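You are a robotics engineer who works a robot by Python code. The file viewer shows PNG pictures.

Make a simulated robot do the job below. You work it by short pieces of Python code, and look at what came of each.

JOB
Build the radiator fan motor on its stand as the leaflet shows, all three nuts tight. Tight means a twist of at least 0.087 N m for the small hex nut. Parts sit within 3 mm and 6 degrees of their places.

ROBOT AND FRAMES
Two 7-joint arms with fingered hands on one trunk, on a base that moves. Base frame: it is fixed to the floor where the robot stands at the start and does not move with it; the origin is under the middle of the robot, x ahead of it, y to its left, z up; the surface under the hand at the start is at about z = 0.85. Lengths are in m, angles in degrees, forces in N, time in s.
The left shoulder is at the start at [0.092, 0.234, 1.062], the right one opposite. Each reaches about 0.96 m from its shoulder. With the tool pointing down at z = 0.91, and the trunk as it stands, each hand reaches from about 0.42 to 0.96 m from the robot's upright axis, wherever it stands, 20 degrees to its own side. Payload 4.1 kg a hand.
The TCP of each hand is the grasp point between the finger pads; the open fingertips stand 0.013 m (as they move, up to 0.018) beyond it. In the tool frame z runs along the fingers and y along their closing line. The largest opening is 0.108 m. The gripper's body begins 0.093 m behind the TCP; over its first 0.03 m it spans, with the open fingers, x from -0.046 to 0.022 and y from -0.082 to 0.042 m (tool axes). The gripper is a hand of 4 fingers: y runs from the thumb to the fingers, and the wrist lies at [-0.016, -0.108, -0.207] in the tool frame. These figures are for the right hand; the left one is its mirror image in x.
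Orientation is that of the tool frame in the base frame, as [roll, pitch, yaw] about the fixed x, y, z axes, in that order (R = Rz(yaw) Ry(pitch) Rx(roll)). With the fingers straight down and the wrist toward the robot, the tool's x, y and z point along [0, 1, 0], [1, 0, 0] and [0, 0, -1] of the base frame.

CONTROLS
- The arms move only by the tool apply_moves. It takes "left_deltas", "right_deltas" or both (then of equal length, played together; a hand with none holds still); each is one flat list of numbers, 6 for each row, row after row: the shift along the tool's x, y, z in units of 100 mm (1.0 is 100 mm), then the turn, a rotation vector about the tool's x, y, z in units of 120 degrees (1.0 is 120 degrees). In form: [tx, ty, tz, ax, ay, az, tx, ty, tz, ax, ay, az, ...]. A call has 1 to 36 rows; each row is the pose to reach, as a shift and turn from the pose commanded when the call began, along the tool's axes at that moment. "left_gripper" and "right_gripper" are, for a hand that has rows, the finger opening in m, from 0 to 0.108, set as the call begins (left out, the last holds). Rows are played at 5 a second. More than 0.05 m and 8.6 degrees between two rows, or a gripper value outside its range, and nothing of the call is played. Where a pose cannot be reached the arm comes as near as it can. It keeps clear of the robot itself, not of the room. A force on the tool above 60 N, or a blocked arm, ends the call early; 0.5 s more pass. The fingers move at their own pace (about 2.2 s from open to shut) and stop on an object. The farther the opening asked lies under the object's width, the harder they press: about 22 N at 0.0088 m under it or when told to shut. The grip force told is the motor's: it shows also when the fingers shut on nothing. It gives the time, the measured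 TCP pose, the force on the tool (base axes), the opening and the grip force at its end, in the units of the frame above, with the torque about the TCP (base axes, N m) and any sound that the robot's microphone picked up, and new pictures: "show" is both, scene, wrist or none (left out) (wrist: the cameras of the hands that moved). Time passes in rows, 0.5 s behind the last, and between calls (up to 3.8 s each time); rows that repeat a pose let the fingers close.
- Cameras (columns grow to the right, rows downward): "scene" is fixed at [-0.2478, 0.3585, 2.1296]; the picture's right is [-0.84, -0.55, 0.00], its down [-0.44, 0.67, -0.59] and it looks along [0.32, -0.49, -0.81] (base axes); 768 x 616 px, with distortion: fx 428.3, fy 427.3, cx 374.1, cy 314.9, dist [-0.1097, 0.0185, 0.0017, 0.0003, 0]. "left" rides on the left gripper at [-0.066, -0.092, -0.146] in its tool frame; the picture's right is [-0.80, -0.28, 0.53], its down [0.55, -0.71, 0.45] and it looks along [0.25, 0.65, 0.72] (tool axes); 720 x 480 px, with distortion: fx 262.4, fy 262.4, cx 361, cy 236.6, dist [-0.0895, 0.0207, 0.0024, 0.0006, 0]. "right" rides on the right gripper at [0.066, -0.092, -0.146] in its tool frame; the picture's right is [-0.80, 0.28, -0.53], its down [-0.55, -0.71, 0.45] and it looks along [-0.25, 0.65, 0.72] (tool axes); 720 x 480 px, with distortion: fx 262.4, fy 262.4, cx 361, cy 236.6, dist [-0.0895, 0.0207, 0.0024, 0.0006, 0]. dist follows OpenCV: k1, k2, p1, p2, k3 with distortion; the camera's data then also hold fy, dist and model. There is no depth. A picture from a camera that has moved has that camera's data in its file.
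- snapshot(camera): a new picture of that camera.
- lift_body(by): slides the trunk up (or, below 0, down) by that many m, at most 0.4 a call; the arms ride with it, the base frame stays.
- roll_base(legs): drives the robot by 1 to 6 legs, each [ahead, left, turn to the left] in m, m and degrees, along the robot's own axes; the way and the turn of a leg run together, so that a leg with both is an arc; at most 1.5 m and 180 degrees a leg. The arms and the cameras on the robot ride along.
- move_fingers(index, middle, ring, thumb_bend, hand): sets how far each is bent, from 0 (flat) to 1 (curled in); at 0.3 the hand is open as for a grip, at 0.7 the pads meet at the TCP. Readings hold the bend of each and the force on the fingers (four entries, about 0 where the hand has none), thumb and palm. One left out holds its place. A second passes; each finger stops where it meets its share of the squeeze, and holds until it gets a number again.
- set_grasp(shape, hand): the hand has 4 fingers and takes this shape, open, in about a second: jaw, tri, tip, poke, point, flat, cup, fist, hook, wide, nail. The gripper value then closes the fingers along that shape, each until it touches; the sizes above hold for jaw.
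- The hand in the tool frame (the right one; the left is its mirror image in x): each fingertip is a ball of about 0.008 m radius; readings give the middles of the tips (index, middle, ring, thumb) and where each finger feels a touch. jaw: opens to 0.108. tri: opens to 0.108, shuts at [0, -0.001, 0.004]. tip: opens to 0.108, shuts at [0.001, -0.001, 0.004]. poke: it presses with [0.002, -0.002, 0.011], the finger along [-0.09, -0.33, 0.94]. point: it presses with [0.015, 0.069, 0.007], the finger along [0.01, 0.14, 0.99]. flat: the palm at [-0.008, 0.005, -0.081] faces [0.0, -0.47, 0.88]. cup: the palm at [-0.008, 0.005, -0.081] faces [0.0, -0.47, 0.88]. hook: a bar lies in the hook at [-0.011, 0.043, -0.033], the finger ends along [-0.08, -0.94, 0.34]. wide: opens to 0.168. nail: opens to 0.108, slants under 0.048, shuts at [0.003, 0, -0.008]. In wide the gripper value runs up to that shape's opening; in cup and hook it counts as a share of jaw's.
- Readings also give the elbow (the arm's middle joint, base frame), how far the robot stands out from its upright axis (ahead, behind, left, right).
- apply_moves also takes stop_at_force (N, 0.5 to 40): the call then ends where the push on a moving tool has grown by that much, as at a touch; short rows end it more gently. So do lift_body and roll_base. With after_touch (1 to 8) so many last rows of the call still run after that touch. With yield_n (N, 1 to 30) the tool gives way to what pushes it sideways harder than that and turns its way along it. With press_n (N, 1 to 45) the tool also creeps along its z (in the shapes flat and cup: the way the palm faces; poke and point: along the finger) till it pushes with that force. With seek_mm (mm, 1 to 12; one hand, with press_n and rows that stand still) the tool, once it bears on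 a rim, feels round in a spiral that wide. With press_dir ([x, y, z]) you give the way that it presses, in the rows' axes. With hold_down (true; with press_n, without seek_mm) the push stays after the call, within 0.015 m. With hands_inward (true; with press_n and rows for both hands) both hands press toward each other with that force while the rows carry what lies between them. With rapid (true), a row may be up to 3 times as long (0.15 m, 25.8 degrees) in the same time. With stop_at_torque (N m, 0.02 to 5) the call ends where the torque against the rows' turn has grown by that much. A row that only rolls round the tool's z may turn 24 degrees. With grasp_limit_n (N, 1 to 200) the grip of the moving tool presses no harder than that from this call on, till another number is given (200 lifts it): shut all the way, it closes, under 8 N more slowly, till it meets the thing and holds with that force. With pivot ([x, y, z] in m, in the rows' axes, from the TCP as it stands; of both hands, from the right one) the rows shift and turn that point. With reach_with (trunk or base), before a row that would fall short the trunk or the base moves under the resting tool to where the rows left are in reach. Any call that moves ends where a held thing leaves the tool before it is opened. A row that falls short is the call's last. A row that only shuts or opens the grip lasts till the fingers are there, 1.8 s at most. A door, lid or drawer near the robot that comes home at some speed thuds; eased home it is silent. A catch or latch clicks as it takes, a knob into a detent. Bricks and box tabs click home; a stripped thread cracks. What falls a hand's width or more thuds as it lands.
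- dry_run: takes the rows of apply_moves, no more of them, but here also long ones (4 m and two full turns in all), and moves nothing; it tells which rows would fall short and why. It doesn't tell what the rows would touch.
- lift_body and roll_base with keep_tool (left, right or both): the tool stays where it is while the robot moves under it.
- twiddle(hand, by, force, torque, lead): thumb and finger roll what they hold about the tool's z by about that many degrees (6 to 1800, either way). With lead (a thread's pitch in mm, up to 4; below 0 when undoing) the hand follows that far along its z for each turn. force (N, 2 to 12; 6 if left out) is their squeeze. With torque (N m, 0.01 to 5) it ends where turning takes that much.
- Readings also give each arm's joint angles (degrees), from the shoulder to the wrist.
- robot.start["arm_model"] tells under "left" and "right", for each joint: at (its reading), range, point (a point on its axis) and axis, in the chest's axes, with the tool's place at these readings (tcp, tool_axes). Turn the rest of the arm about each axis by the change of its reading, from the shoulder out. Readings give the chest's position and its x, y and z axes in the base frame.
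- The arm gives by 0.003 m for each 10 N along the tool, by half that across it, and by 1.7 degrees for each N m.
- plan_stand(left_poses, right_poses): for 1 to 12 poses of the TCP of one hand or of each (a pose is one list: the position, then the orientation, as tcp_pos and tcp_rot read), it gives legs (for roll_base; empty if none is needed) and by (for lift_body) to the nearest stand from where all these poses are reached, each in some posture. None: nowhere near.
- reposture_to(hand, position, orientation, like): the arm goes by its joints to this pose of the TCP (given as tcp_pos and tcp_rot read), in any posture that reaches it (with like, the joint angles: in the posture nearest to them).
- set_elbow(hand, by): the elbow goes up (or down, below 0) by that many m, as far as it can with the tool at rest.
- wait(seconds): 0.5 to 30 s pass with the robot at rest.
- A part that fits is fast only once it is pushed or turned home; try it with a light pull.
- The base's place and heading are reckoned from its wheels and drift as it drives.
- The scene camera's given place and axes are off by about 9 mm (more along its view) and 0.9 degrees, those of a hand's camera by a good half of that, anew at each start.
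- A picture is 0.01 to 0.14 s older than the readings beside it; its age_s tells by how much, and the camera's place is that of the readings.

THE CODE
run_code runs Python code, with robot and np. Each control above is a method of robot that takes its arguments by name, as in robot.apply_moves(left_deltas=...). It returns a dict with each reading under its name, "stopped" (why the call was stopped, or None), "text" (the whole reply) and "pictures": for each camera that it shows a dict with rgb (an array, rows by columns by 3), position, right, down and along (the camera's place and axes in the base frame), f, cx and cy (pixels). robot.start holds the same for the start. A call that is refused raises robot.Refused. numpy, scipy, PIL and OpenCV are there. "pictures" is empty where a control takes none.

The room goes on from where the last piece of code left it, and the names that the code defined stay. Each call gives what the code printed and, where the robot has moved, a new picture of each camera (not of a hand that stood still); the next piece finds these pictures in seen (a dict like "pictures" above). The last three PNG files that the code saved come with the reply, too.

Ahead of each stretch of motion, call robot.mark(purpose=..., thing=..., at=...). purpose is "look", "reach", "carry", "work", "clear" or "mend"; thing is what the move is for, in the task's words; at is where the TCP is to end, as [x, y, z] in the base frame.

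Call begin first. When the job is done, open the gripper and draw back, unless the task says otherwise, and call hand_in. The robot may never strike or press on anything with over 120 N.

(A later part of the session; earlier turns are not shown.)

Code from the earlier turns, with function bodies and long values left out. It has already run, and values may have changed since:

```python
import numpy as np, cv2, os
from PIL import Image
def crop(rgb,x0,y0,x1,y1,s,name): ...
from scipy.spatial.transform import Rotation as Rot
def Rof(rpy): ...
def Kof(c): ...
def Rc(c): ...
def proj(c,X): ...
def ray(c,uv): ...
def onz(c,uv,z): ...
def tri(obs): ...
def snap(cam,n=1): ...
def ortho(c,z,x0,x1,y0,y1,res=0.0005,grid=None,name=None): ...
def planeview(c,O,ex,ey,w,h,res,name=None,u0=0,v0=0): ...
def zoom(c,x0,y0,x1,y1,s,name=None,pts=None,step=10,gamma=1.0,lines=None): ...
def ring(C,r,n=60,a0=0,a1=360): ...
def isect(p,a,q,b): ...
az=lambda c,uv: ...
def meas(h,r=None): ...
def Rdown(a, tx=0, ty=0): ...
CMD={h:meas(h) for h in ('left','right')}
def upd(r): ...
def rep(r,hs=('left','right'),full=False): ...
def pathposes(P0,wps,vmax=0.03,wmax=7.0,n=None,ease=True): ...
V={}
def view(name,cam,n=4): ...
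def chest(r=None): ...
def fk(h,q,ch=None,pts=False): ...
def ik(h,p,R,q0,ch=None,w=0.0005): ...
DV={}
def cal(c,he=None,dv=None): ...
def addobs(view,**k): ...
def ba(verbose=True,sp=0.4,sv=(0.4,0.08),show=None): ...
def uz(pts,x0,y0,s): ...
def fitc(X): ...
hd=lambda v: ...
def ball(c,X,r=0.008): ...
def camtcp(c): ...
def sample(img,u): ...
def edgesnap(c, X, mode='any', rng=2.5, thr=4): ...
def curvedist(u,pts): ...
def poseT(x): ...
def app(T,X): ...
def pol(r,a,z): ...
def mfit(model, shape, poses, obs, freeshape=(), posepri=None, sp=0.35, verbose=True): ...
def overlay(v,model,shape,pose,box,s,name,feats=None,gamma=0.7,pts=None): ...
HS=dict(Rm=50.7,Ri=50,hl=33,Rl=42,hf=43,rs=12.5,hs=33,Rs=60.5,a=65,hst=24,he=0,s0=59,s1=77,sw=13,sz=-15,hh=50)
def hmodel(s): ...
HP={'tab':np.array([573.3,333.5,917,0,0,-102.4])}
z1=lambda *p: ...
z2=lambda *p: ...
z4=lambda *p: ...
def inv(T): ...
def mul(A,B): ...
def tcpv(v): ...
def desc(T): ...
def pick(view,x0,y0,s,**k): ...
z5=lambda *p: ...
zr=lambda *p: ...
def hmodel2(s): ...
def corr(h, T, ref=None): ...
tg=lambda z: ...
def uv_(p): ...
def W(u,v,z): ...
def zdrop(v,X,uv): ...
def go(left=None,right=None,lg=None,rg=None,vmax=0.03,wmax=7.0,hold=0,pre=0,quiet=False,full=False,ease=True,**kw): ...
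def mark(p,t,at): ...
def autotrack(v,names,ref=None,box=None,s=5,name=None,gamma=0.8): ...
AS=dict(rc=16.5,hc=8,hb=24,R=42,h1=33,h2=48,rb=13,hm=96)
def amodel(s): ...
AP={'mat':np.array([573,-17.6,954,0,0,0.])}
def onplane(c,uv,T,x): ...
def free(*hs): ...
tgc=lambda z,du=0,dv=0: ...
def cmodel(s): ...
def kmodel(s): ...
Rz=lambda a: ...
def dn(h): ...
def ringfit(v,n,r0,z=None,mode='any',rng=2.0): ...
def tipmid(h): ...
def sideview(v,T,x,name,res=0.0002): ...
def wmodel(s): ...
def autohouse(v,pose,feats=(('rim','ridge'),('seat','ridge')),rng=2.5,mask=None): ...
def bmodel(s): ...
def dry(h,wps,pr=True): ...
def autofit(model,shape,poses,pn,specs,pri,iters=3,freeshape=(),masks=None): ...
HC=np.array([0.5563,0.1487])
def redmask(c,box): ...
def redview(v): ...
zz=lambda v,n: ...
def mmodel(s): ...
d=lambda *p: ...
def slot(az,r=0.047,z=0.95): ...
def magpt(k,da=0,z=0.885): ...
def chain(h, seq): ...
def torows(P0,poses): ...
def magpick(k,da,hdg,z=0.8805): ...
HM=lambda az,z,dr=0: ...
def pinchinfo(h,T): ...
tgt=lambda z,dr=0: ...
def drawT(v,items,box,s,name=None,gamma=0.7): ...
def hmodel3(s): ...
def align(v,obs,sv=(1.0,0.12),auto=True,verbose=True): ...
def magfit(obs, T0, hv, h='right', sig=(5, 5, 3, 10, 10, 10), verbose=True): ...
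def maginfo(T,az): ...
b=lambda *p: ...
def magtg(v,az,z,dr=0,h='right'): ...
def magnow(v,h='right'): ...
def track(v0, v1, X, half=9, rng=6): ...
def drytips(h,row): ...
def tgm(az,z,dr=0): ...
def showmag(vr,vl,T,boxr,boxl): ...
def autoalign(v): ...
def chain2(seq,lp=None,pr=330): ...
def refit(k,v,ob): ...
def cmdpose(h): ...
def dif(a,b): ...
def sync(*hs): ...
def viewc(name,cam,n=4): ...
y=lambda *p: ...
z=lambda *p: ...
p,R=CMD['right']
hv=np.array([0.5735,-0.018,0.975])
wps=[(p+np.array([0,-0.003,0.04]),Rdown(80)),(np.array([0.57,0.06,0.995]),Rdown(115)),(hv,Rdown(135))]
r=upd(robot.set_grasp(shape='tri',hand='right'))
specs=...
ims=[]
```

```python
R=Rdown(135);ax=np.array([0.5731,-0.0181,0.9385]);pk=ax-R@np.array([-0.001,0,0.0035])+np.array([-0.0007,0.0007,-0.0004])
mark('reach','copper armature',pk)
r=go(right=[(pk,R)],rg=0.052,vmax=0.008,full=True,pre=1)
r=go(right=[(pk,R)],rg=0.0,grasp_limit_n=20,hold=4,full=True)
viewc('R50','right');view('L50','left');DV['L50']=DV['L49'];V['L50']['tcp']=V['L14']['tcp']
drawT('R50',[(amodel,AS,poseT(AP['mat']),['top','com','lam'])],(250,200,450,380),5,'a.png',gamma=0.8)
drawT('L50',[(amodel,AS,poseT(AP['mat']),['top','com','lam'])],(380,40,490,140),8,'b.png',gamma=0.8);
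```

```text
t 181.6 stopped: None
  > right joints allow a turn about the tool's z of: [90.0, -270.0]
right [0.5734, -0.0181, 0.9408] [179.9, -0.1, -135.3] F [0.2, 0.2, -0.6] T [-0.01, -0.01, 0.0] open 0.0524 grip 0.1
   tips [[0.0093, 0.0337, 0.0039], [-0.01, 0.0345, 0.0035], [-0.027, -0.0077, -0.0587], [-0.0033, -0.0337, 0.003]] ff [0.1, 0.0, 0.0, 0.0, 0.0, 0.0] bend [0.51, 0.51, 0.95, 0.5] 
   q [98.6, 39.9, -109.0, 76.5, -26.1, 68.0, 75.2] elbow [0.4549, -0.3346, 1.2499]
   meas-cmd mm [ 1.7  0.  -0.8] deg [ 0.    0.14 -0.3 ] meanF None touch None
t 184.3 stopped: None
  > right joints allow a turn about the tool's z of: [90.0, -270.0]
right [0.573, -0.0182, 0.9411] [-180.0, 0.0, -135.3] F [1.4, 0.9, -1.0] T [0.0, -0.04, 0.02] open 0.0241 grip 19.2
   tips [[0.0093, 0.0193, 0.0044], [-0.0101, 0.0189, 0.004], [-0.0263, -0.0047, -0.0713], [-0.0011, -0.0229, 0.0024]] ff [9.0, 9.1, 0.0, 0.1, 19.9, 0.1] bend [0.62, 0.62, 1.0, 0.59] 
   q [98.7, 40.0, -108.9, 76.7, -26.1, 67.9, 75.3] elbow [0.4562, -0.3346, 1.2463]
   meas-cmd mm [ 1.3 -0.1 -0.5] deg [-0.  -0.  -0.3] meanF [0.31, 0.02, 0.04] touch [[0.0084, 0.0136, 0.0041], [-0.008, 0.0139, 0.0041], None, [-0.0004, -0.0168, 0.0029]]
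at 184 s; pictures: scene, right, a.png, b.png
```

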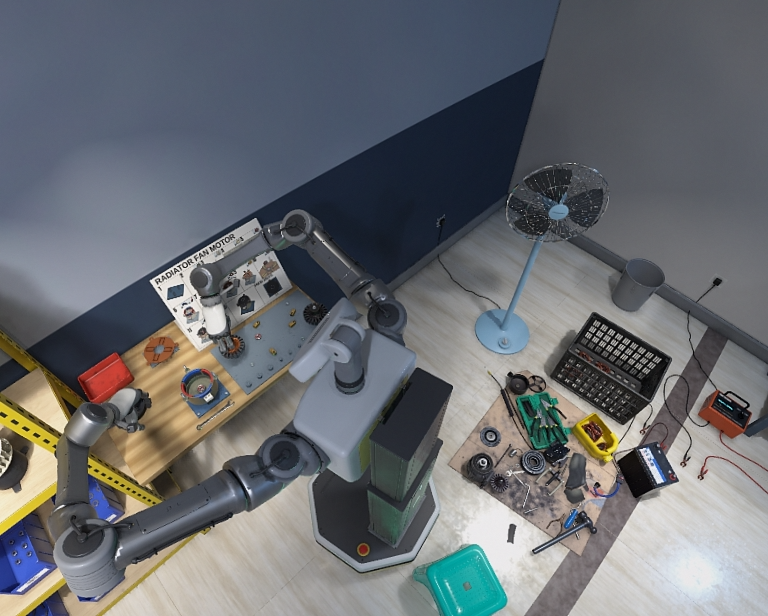

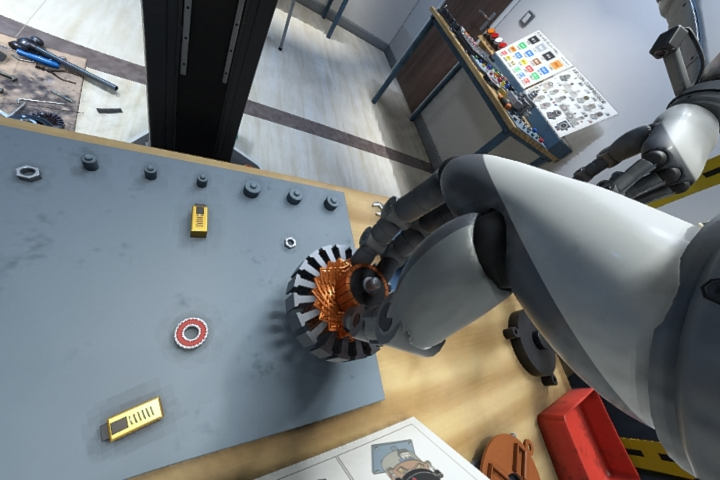

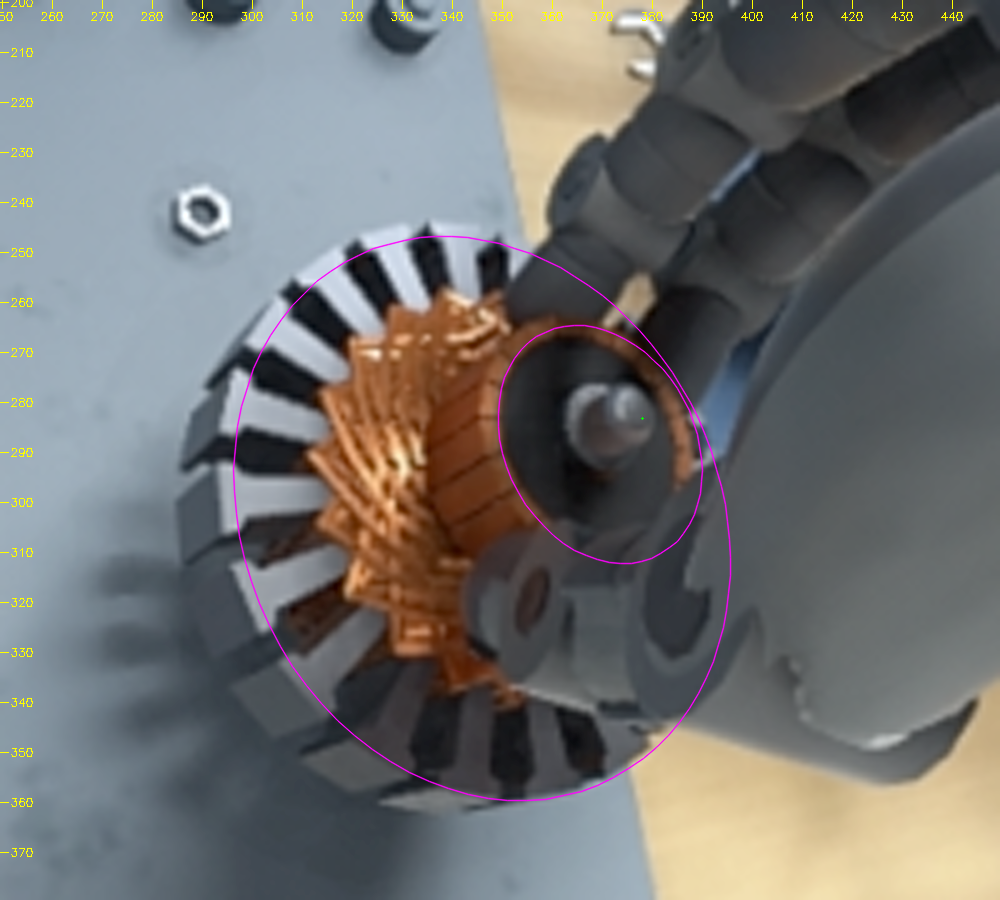

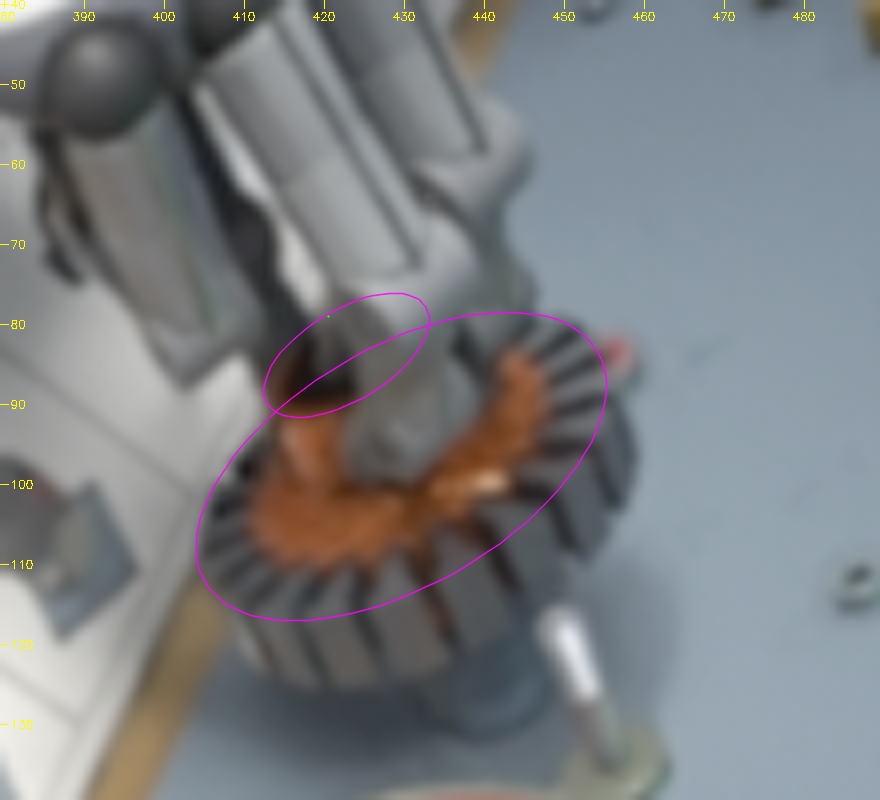

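```python
p,R=CMD['right'];hv=np.r_[HC+(p[:2]-[0.5731,-0.0181]),p[2]+0.092]
mark('carry','copper armature',hv)
r=go(right=[(p+[0,0,0.045],R)],vmax=0.006,stop_at_force=14,full=True,ease=False)
if not r['stopped'] and r['right_finger forces'][4]>12:
    r=go(right=[(p+[0,0.002,0.09],R),(p+[-0.006,0.07,0.102],R),(hv,R)],vmax=0.022,full=True,hold=2)
viewc('R51','right');view('L51','left');DV['L51']=DV['L49'];V['L51']['tcp']=V['L14']['tcp'];autoalign('L51')
Ta=mul(inv((p,R)),poseT(AP['mat']));T=mul(CMD['right'],Ta)
drawT('R51',[(amodel,AS,T,['top','com','lam'])],(250,200,450,380),5,'a.png',gamma=0.8)
drawT('L51',[(amodel,AS,T,['top','com','lam','lamb','base'])],(310,60,490,230),6,'b.png',gamma=0.8);
```

```text
t 186.6 stopped: None
  > right joints allow a turn about the tool's z of: [90.0, -280.0]
right [0.5714, -0.0184, 0.9854] [-180.0, 0.0, -135.3] F [0.6, 0.0, -4.0] T [-0.03, 0.03, 0.0] open 0.0238 grip 20.8
   tips [[0.0102, 0.0186, 0.0039], [-0.0091, 0.0197, 0.0035], [-0.0267, -0.0036, -0.0703], [-0.0011, -0.0229, 0.0024]] ff [9.2, 9.8, 0.1, 0.0, 19.0, 0.0] bend [0.62, 0.62, 1.0, 0.59] 
   q [102.7, 41.4, -108.8, 77.4, -24.1, 70.6, 76.7] elbow [0.4485, -0.3342, 1.2755]
   meas-cmd mm [-0.3 -0.3 -1.2] deg [-0.  -0.  -0.3] meanF None touch [[0.0078, 0.0143, 0.0041], [-0.0086, 0.0139, 0.0038], None, [-0.0007, -0.0162, 0.0026]]
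t 190.0 stopped: None
  > right joints allow a turn about the tool's z of: [100.0, -60.0]
right [0.5544, 0.1486, 1.0329] [-180.0, -0.1, -135.3] F [-1.3, -0.4, -5.1] T [0.01, 0.0, 0.02] open 0.0238 grip 19.7
   tips [[0.0102, 0.0186, 0.0039], [-0.0091, 0.0197, 0.0035], [-0.0267, -0.0036, -0.0703], [-0.0011, -0.0229, 0.0024]] ff [9.1, 9.8, 0.0, 0.0, 18.8, 0.0] bend [0.62, 0.62, 1.0, 0.59] 
   q [109.1, 22.2, -106.0, 63.2, -17.5, 71.3, 85.5] elbow [0.457, -0.1992, 1.2861]
   meas-cmd mm [-0.5 -0.1 -0.7] deg [-0.07  0.07 -0.3 ] meanF [-0.08, 0.03, -4.46] touch [[0.0081, 0.0144, 0.0046], [-0.008, 0.0146, 0.0036], None, [-0.0012, -0.0167, 0.0028]]
L51 dv [-0.61  1.13 -0.86 -0.07 -0.09 -0.03]
   L51 rim mean -0.16 rms 0.68
   L51 bro mean -0.09 rms 0.68
L51 dv [-0.46  1.31 -1.   -0.09 -0.1  -0.02]
at 190 s; pictures: scene, right, a.png, b.png
```

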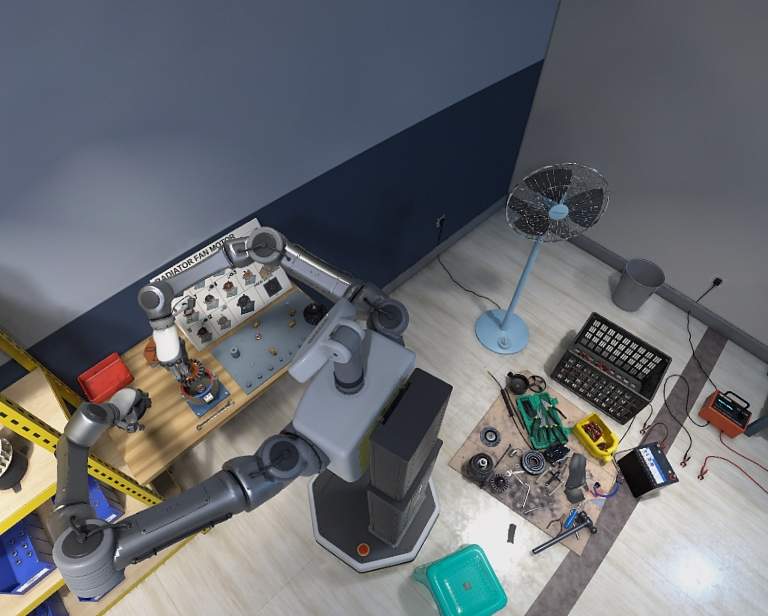

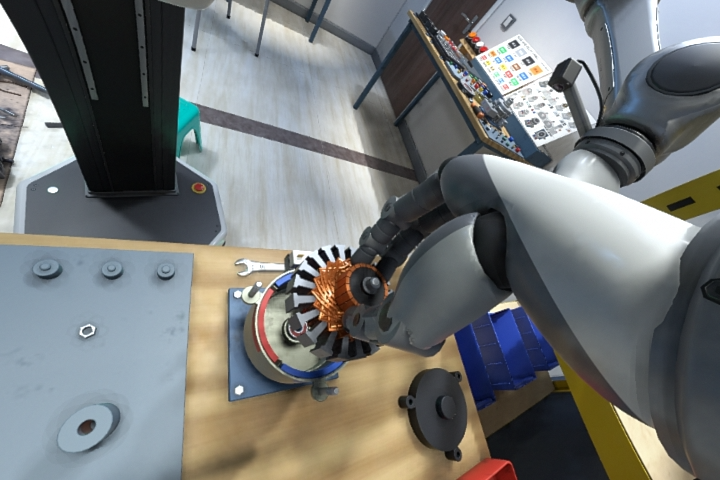

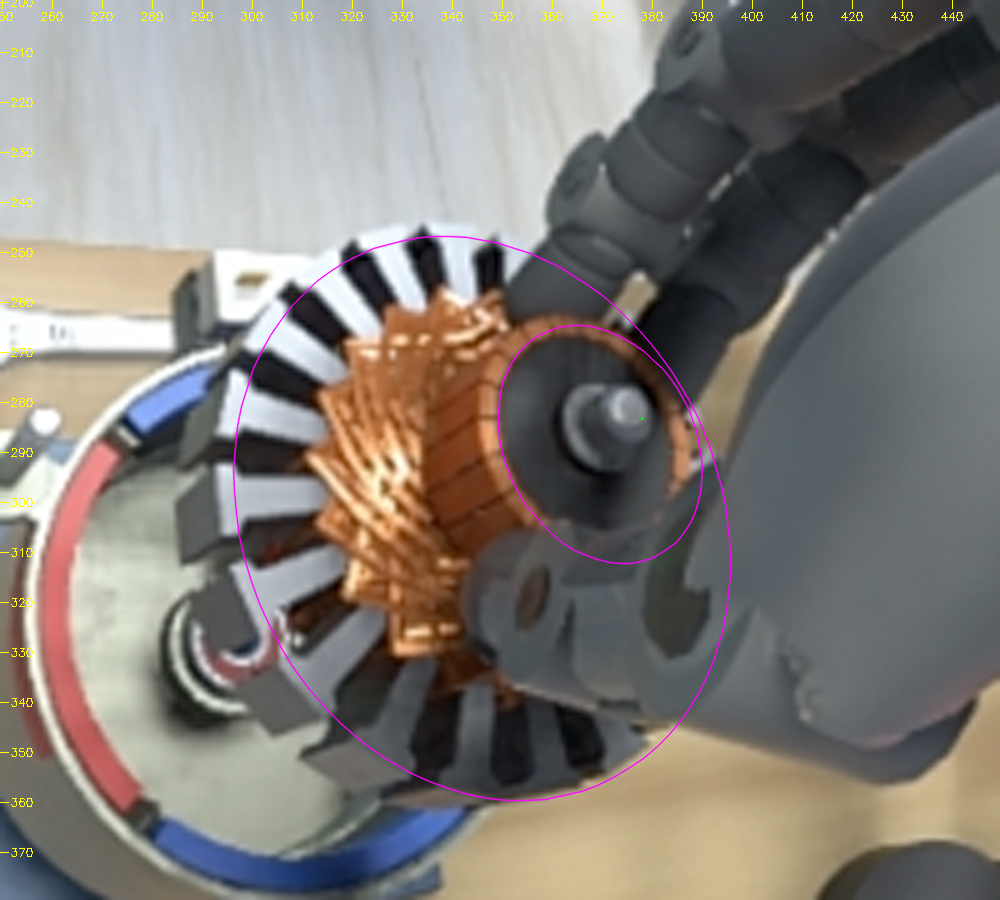

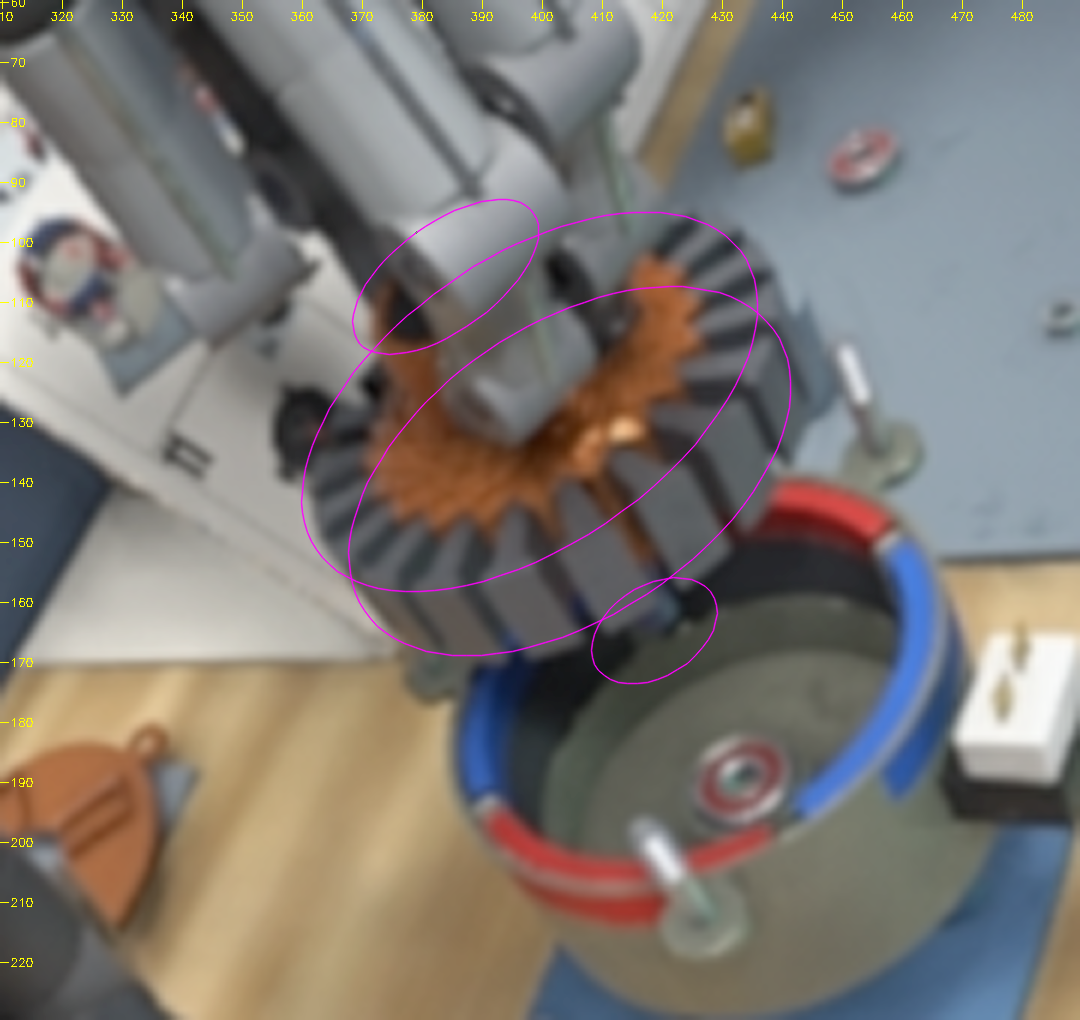

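```python
zoom(V['R51'],220,235,400,410,6,'a.png',gamma=0.7)
zoom(V['L51'],350,85,470,205,9,'b.png',gamma=0.55);
```

```text
at 190 s; pictures: a.png, b.png
```

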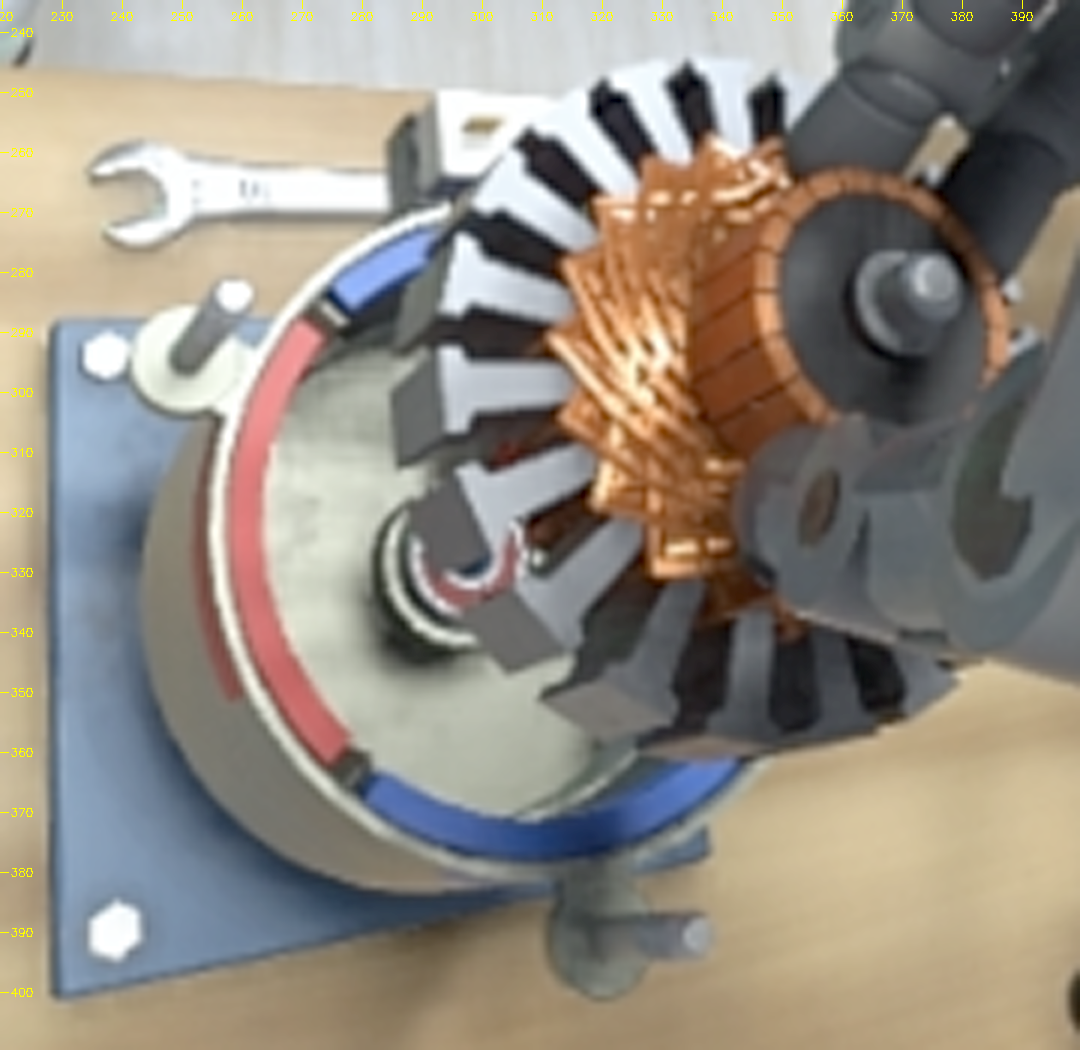

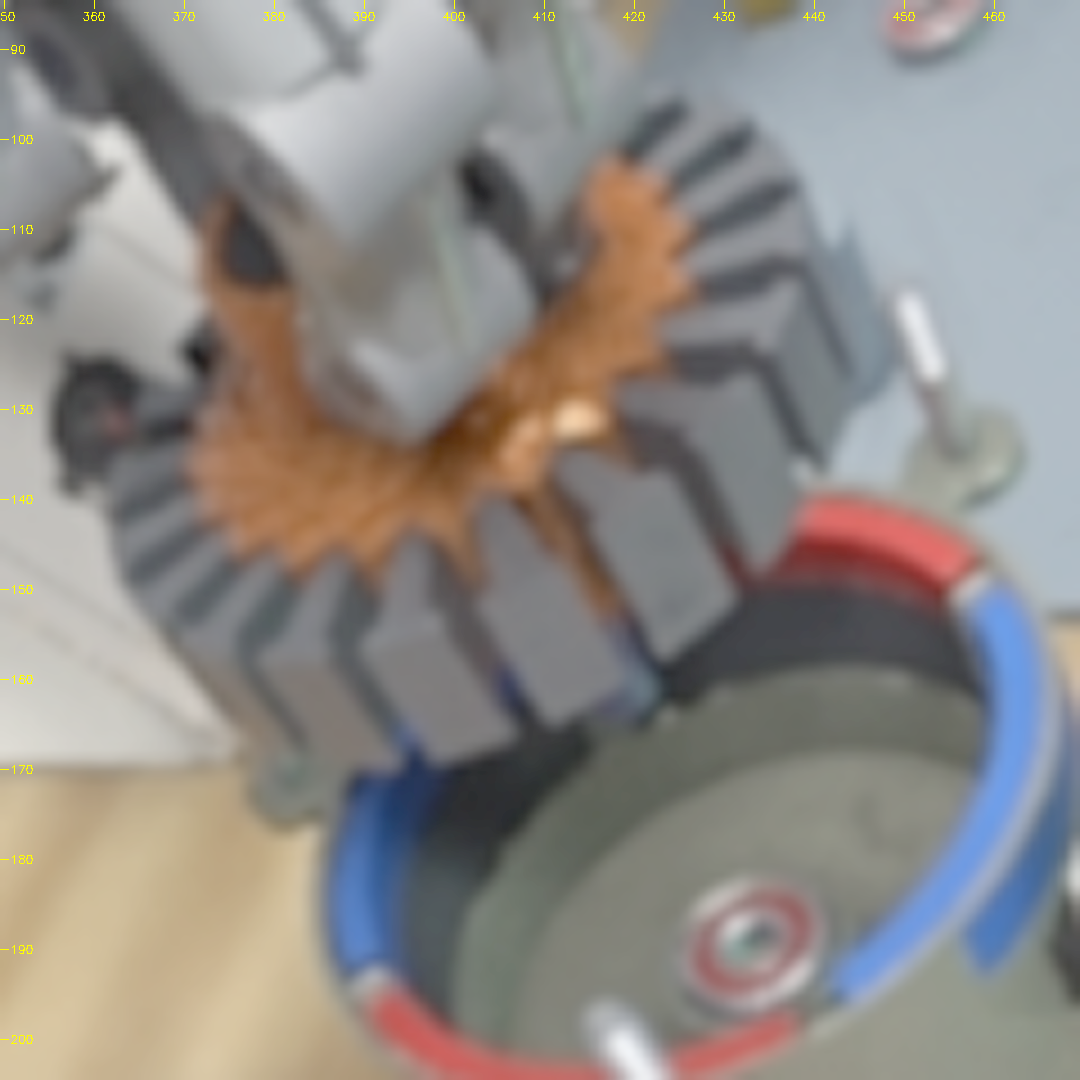

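```python
z=lambda *p:uz(p,220,235,6);y=lambda *p:uz(p,350,85,9)
H=hmodel3(HS);print([k for k in H])
align('R51',[('rim',z((400,222),(330,272),(270,340),(235,420),(220,520),(228,610),(265,705),(330,785),(420,845),(520,868),(620,860),(700,815))),('studA',z((235,293))),('studC',z((695,935)))],auto=False)
def amodel2(s):
    M=amodel(s);M['tipr']=ring((0,0,-s['L']),s['rs'],30);M['tip']=np.array([0,0,-s['L']]);return M
AS.update(L=92,rs=4.0)
AP['h']=np.r_[T[0]*1000,0,0,0]
ob=[('R51','h','lam',z((440,350),(447,430),(456,468),(490,548),(508,585),(563,650),(588,680),(660,718),(680,732),(760,738),(455,238),(443,305),(470,205),(515,150),(535,130),(590,90),(615,75),(680,62),(700,62),(760,72),(900,715),(958,683))),
('R51','h','lamb',z((390,395),(397,466),(408,503),(440,575),(465,615),(507,675),(542,695),(600,738),(640,750),(720,757))),
('R51','h','com',z((752,290),(765,225),(800,180),(850,168),(900,180),(950,215),(990,275),(1008,330),(1005,375),(760,345),(785,390),(810,418))),('R51','h','top',z((935,277))[0]),
('L51','h','lamb',y((375,772),(405,768),(445,768),(520,735),(552,728),(618,685),(665,660),(737,598),(760,572),(800,510),(822,470),(848,400))),
('L51','h','lam',y((365,650),(440,627),(258,657),(330,652),(110,510),(125,580),(680,95),(750,120),(795,180),(590,520),(672,462),(700,435),(760,375))),
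('L51','h','com',y((200,250),(215,205))),('L51','h','tipr',y((660,690),(645,713),(612,720)))]
mfit(amodel2,AS,AP,ob,freeshape=('rc','R','h1','h2','hc','L'),posepri={'h':(AP['h'].copy(),[4,4,4,2,2,0.01])})
T=poseT(AP['h']);print('tip',app(T,amodel2(AS)['tip']/1000),'HC',HC)
drawT('L51',[(amodel2,AS,T,['top','com','lam','lamb','tipr'])],(350,85,470,205),9,'b.png',gamma=0.55);
drawT('R51',[(amodel2,AS,T,['top','com','lam','lamb']),(hmodel3,HS,poseT(HP['st']),['rim','bro','bri'])],(220,235,400,410),6,'a.png',gamma=0.7);
```

```text
['rim', 'wall', 'ledge', 'floor', 'seat', 'hole', 'studA', 'earA', 'studB', 'earB', 'studC', 'earC', 'sk1', 'sk2', 'sk3', 'sk4', 'bot', 'bro', 'bri', 'rimi', 'rimo']
   R51 rim mean -0.21 rms 0.37
   R51 studA [0.5 0.4]
   R51 studC [ 0.5 -1.2]
R51 dv [-0.08 -0.83 -0.05 -0.07 -0.04  0.1 ]
   R51 lam 22 mean 0.24 rms 0.72
   R51 lamb 10 mean -0.16 rms 0.57
   R51 com 12 mean 0.09 rms 0.29
   R51 top 2 [0.3 0.6]
   L51 lamb 12 mean 0.08 rms 0.59
   L51 lam 13 mean -0.28 rms 0.71
   L51 com 2 [-0.9 -0.4]
   L51 tipr 3 mean 0.08 rms 0.41
{'rc': '16.90+-0.12', 'R': '42.47+-0.10', 'h1': '35.33+-0.49', 'h2': '53.44+-0.53', 'hc': '10.41+-0.41', 'L': '93.29+-0.64'}
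h [ 554.59  146.87 1045.51    0.69   -0.1     0.  ] +- [0.14 0.17 0.42 0.33 0.22 0.01]
tip [0.5547 0.148  0.9522] HC [0.5563 0.1487]
at 190 s; pictures: b.png, a.png
```

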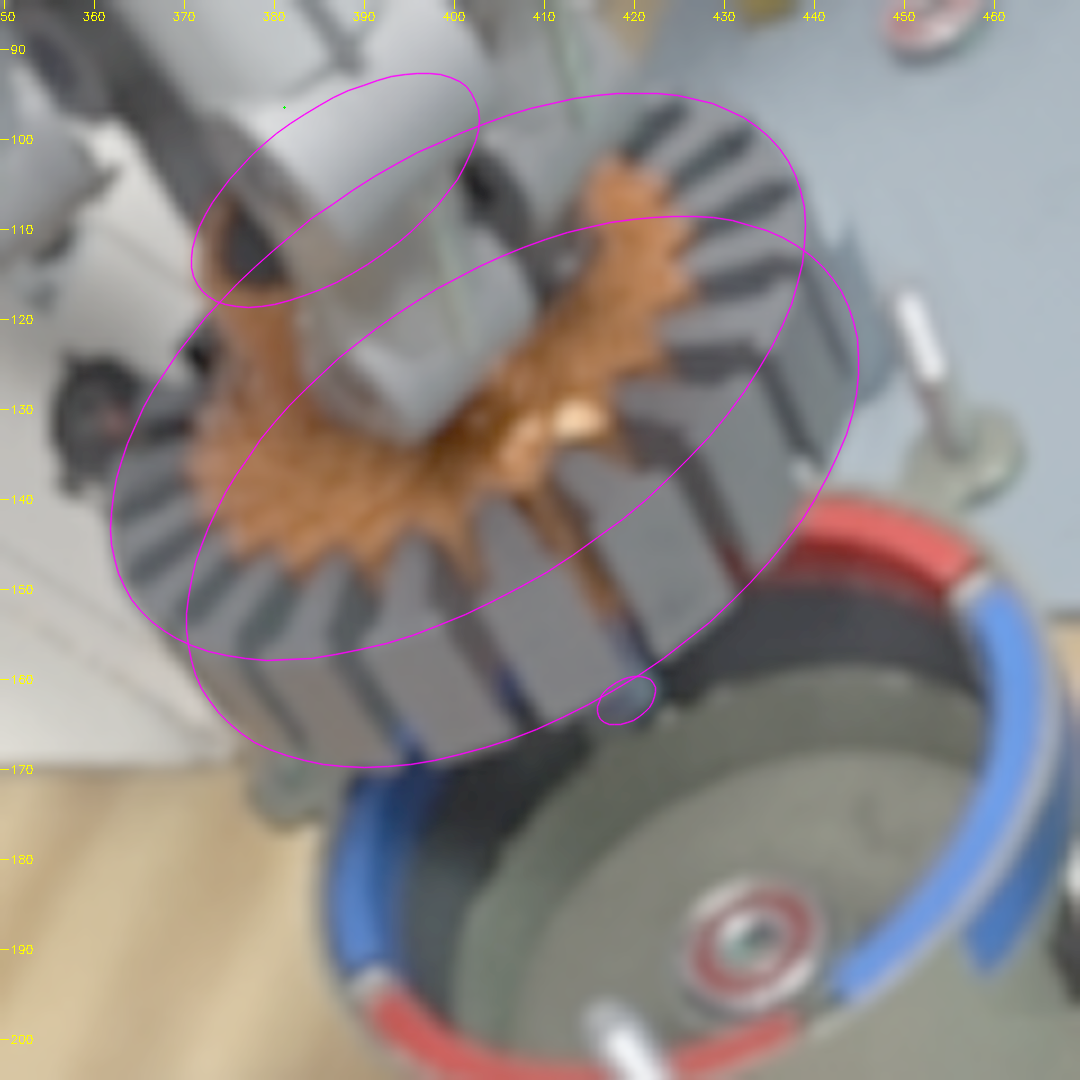

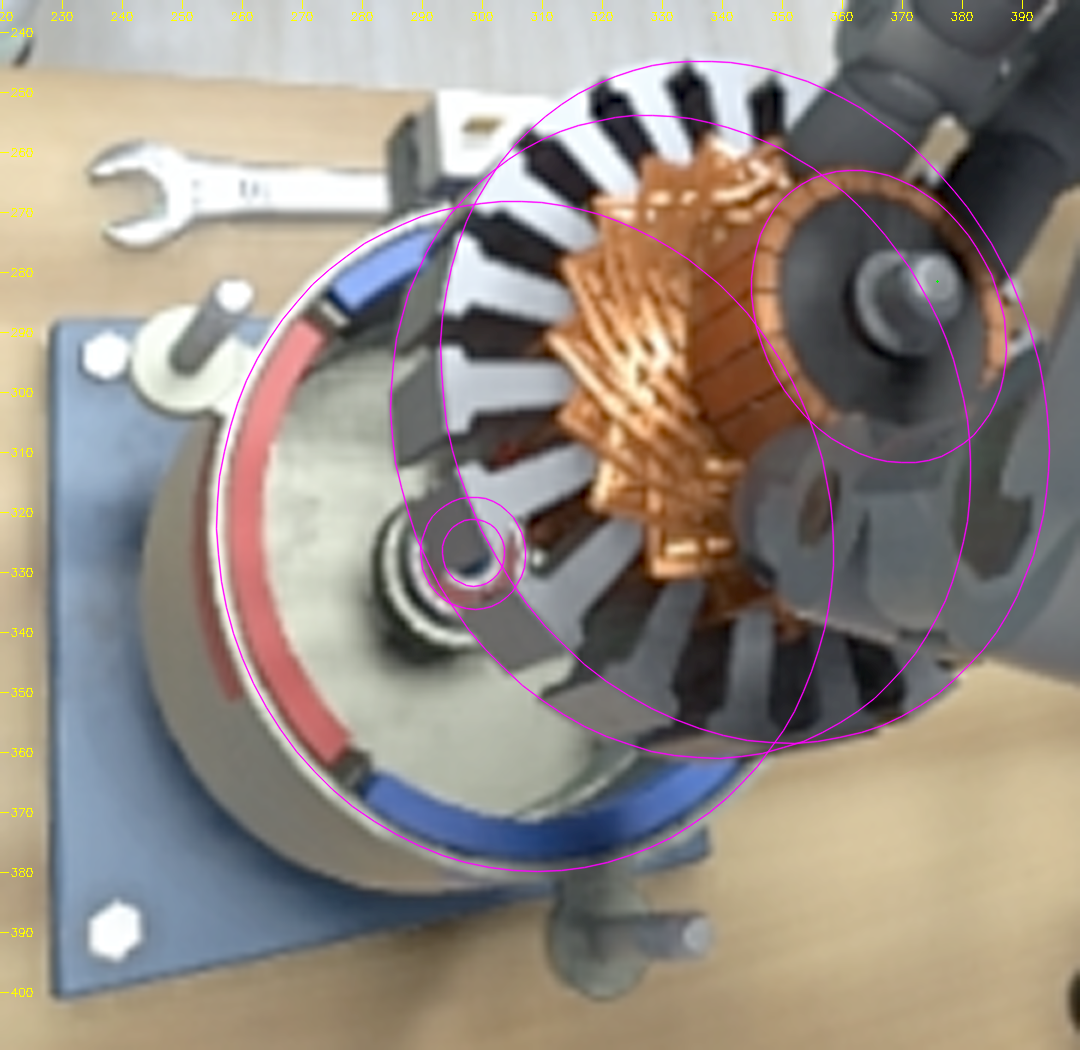

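```python
p,R=CMD['right'];tip=app(T,amodel2(AS)['tip']/1000)
dR=Rot.from_rotvec(np.radians([-0.45,0.05,0])).as_matrix()
def atg(z): return np.r_[HC,z]+dR@(p-tip),dR@R
mark('carry','copper armature',atg(0.906)[0])
r=go(right=[atg(0.935),atg(0.9065)],vmax=0.011,full=True)
viewc('R52','right');view('L52','left');DV['L52']=DV['L51'];V['L52']['tcp']=V['L14']['tcp'];DV['R52']=DV['R51']
Ta=mul(inv((p,R)),T);T2=mul(CMD['right'],Ta)
drawT('L52',[(amodel2,AS,T2,['com','lam','lamb','tipr']),(hmodel3,HS,poseT(HP['st']),['rim','bro'])],(365,105,485,225),9,'b.png',gamma=0.55);
drawT('R52',[(amodel2,AS,T2,['top','com','lam','lamb']),(hmodel3,HS,poseT(HP['st']),['rim'])],(240,220,420,400),6,'a.png',gamma=0.7);
```

```text
t 191.7 stopped: None
  > right joints allow a turn about the tool's z of: [100.0, -70.0]
right [0.5559, 0.1507, 0.9882] [-179.7, -0.5, -135.2] F [0.0, 0.4, -4.2] T [-0.01, 0.04, 0.0] open 0.0238 grip 20.1
   tips [[0.0102, 0.0186, 0.0039], [-0.0091, 0.0197, 0.0035], [-0.0267, -0.0036, -0.0703], [-0.0011, -0.0229, 0.0024]] ff [9.1, 9.9, 0.0, 0.0, 18.7, 0.0] bend [0.62, 0.62, 1.0, 0.59] 
   q [105.9, 20.6, -107.0, 63.3, -19.2, 68.2, 84.4] elbow [0.4627, -0.1974, 1.2638]
   meas-cmd mm [-0.6  0.7  0.3] deg [-0.12  0.09 -0.2 ] meanF None touch [[0.0076, 0.0139, 0.0044], [-0.0089, 0.0144, 0.0042], None, [-0.0014, -0.0172, 0.0024]]
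at 192 s; pictures: scene, right, b.png, a.png
```

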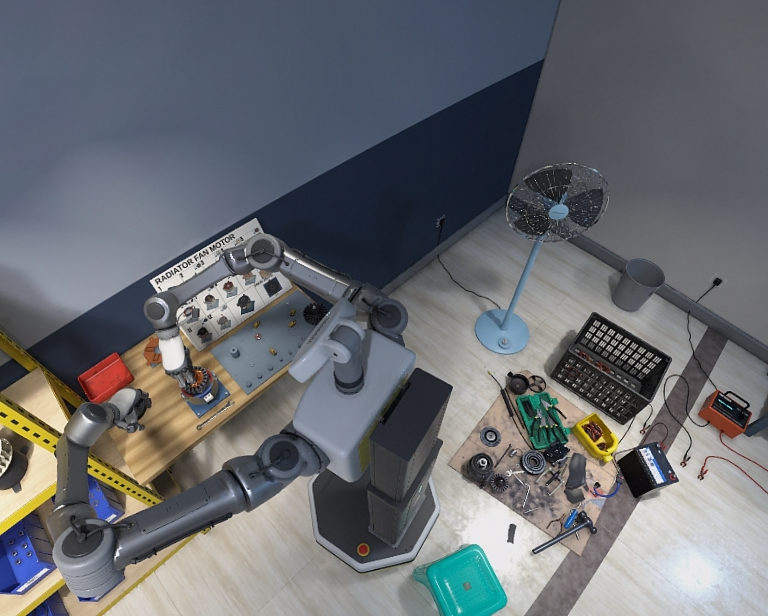

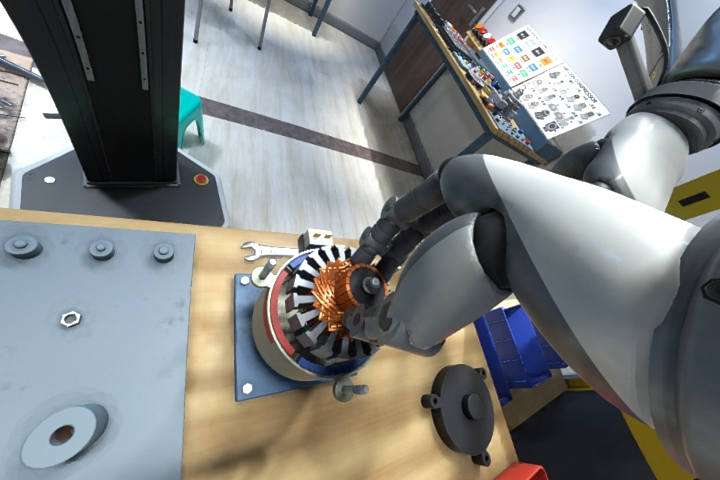

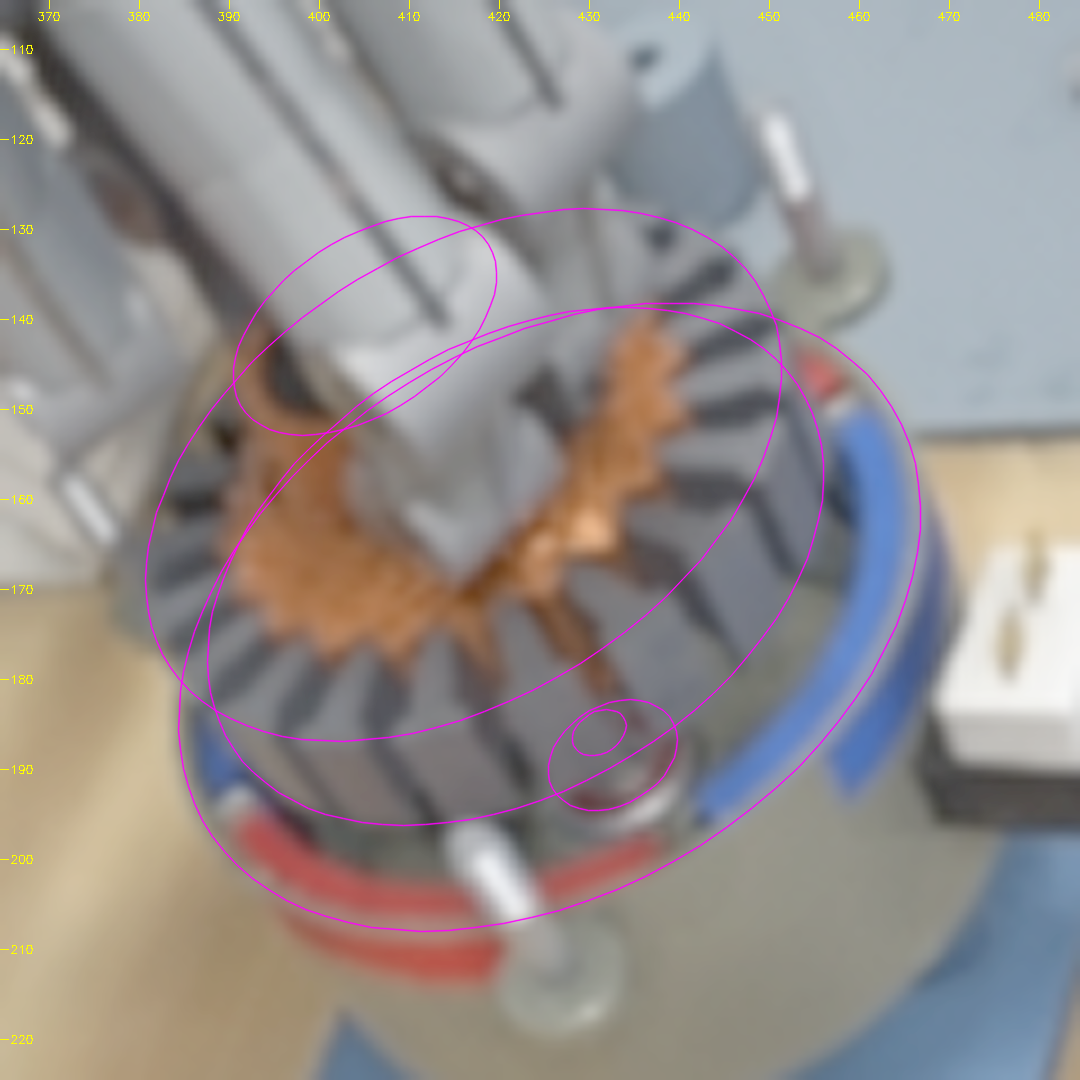

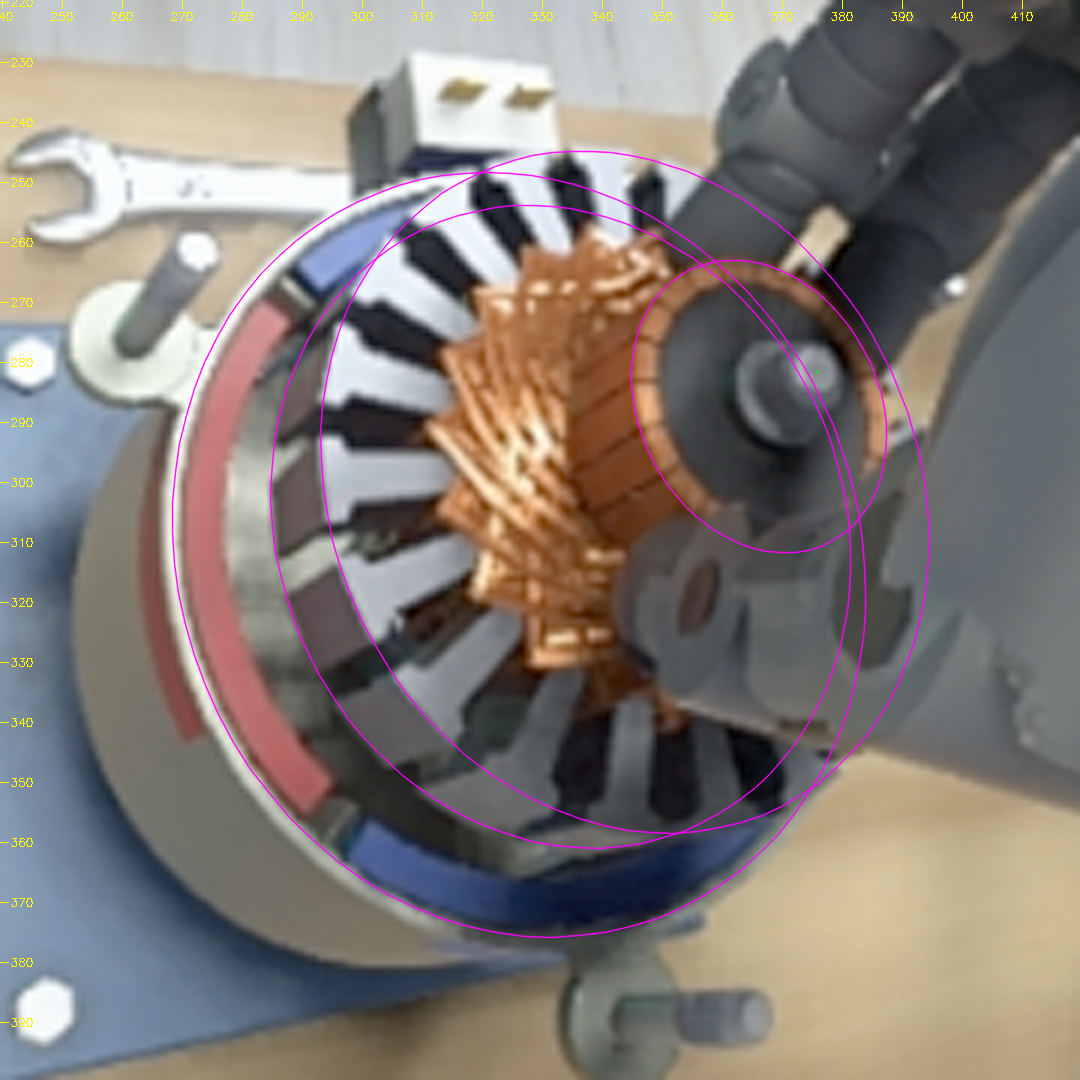

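```python
mark('carry','copper armature',atg(0.870)[0])
r=go(right=[atg(0.866)],vmax=0.003,stop_at_force=6,full=True,ease=False)
sync('right');print('cmd',CMD['right'][0],'tip z',app(mul(CMD['right'],Ta),[0,0,-0.0933]))
viewc('R53','right');view('L53','left');DV['L53']=DV['L51'];V['L53']['tcp']=V['L14']['tcp'];DV['R53']=DV['R51']
T2=mul(CMD['right'],Ta)
drawT('L53',[(amodel2,AS,T2,['com','lam']),(hmodel3,HS,poseT(HP['st']),['rim'])],(365,105,485,225),9,'b.png',gamma=0.55);
drawT('R53',[(amodel2,AS,T2,['top','com','lam']),(hmodel3,HS,poseT(HP['st']),['rim'])],(240,220,420,400),6,'a.png',gamma=0.7);
```

```text
t 195.3 stopped: stopped in row 14 (right hand): the force on the tool changed by as much as was asked; the commanded pose now lies on the row's line, as far along as the tool got
  > right joints allow a turn about the tool's z of: [90.0, -90.0]
  > stopped in row 14 (right hand): the force on the tool changed by as much as was asked; the commanded pose now lies on the row's line, as far along as the tool got
right [0.5564, 0.1503, 0.9516] [-179.6, -0.5, -135.2] F [-0.3, -0.4, -2.0] T [-0.01, 0.01, 0.01] open 0.0238 grip 20.3
   tips [[0.0102, 0.0186, 0.0039], [-0.0091, 0.0197, 0.0035], [-0.0267, -0.0036, -0.0703], [-0.0011, -0.0229, 0.0024]] ff [9.4, 9.9, 0.0, 0.0, 19.2, 0.1] bend [0.62, 0.62, 1.0, 0.59] 
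   q [103.0, 19.3, -107.8, 62.9, -20.4, 66.0, 83.1] elbow [0.4668, -0.1935, 1.2378]
   meas-cmd mm [0. 0. 0.] deg [0. 0. 0.] meanF None touch [[0.0086, 0.0145, 0.0034], [-0.0083, 0.0134, 0.0048], None, [-0.0008, -0.0175, 0.0029]]
cmd [0.5564 0.15   0.9514] tip z [0.5563 0.1487 0.87  ]
at 195 s; pictures: scene, right, b.png, a.png
```

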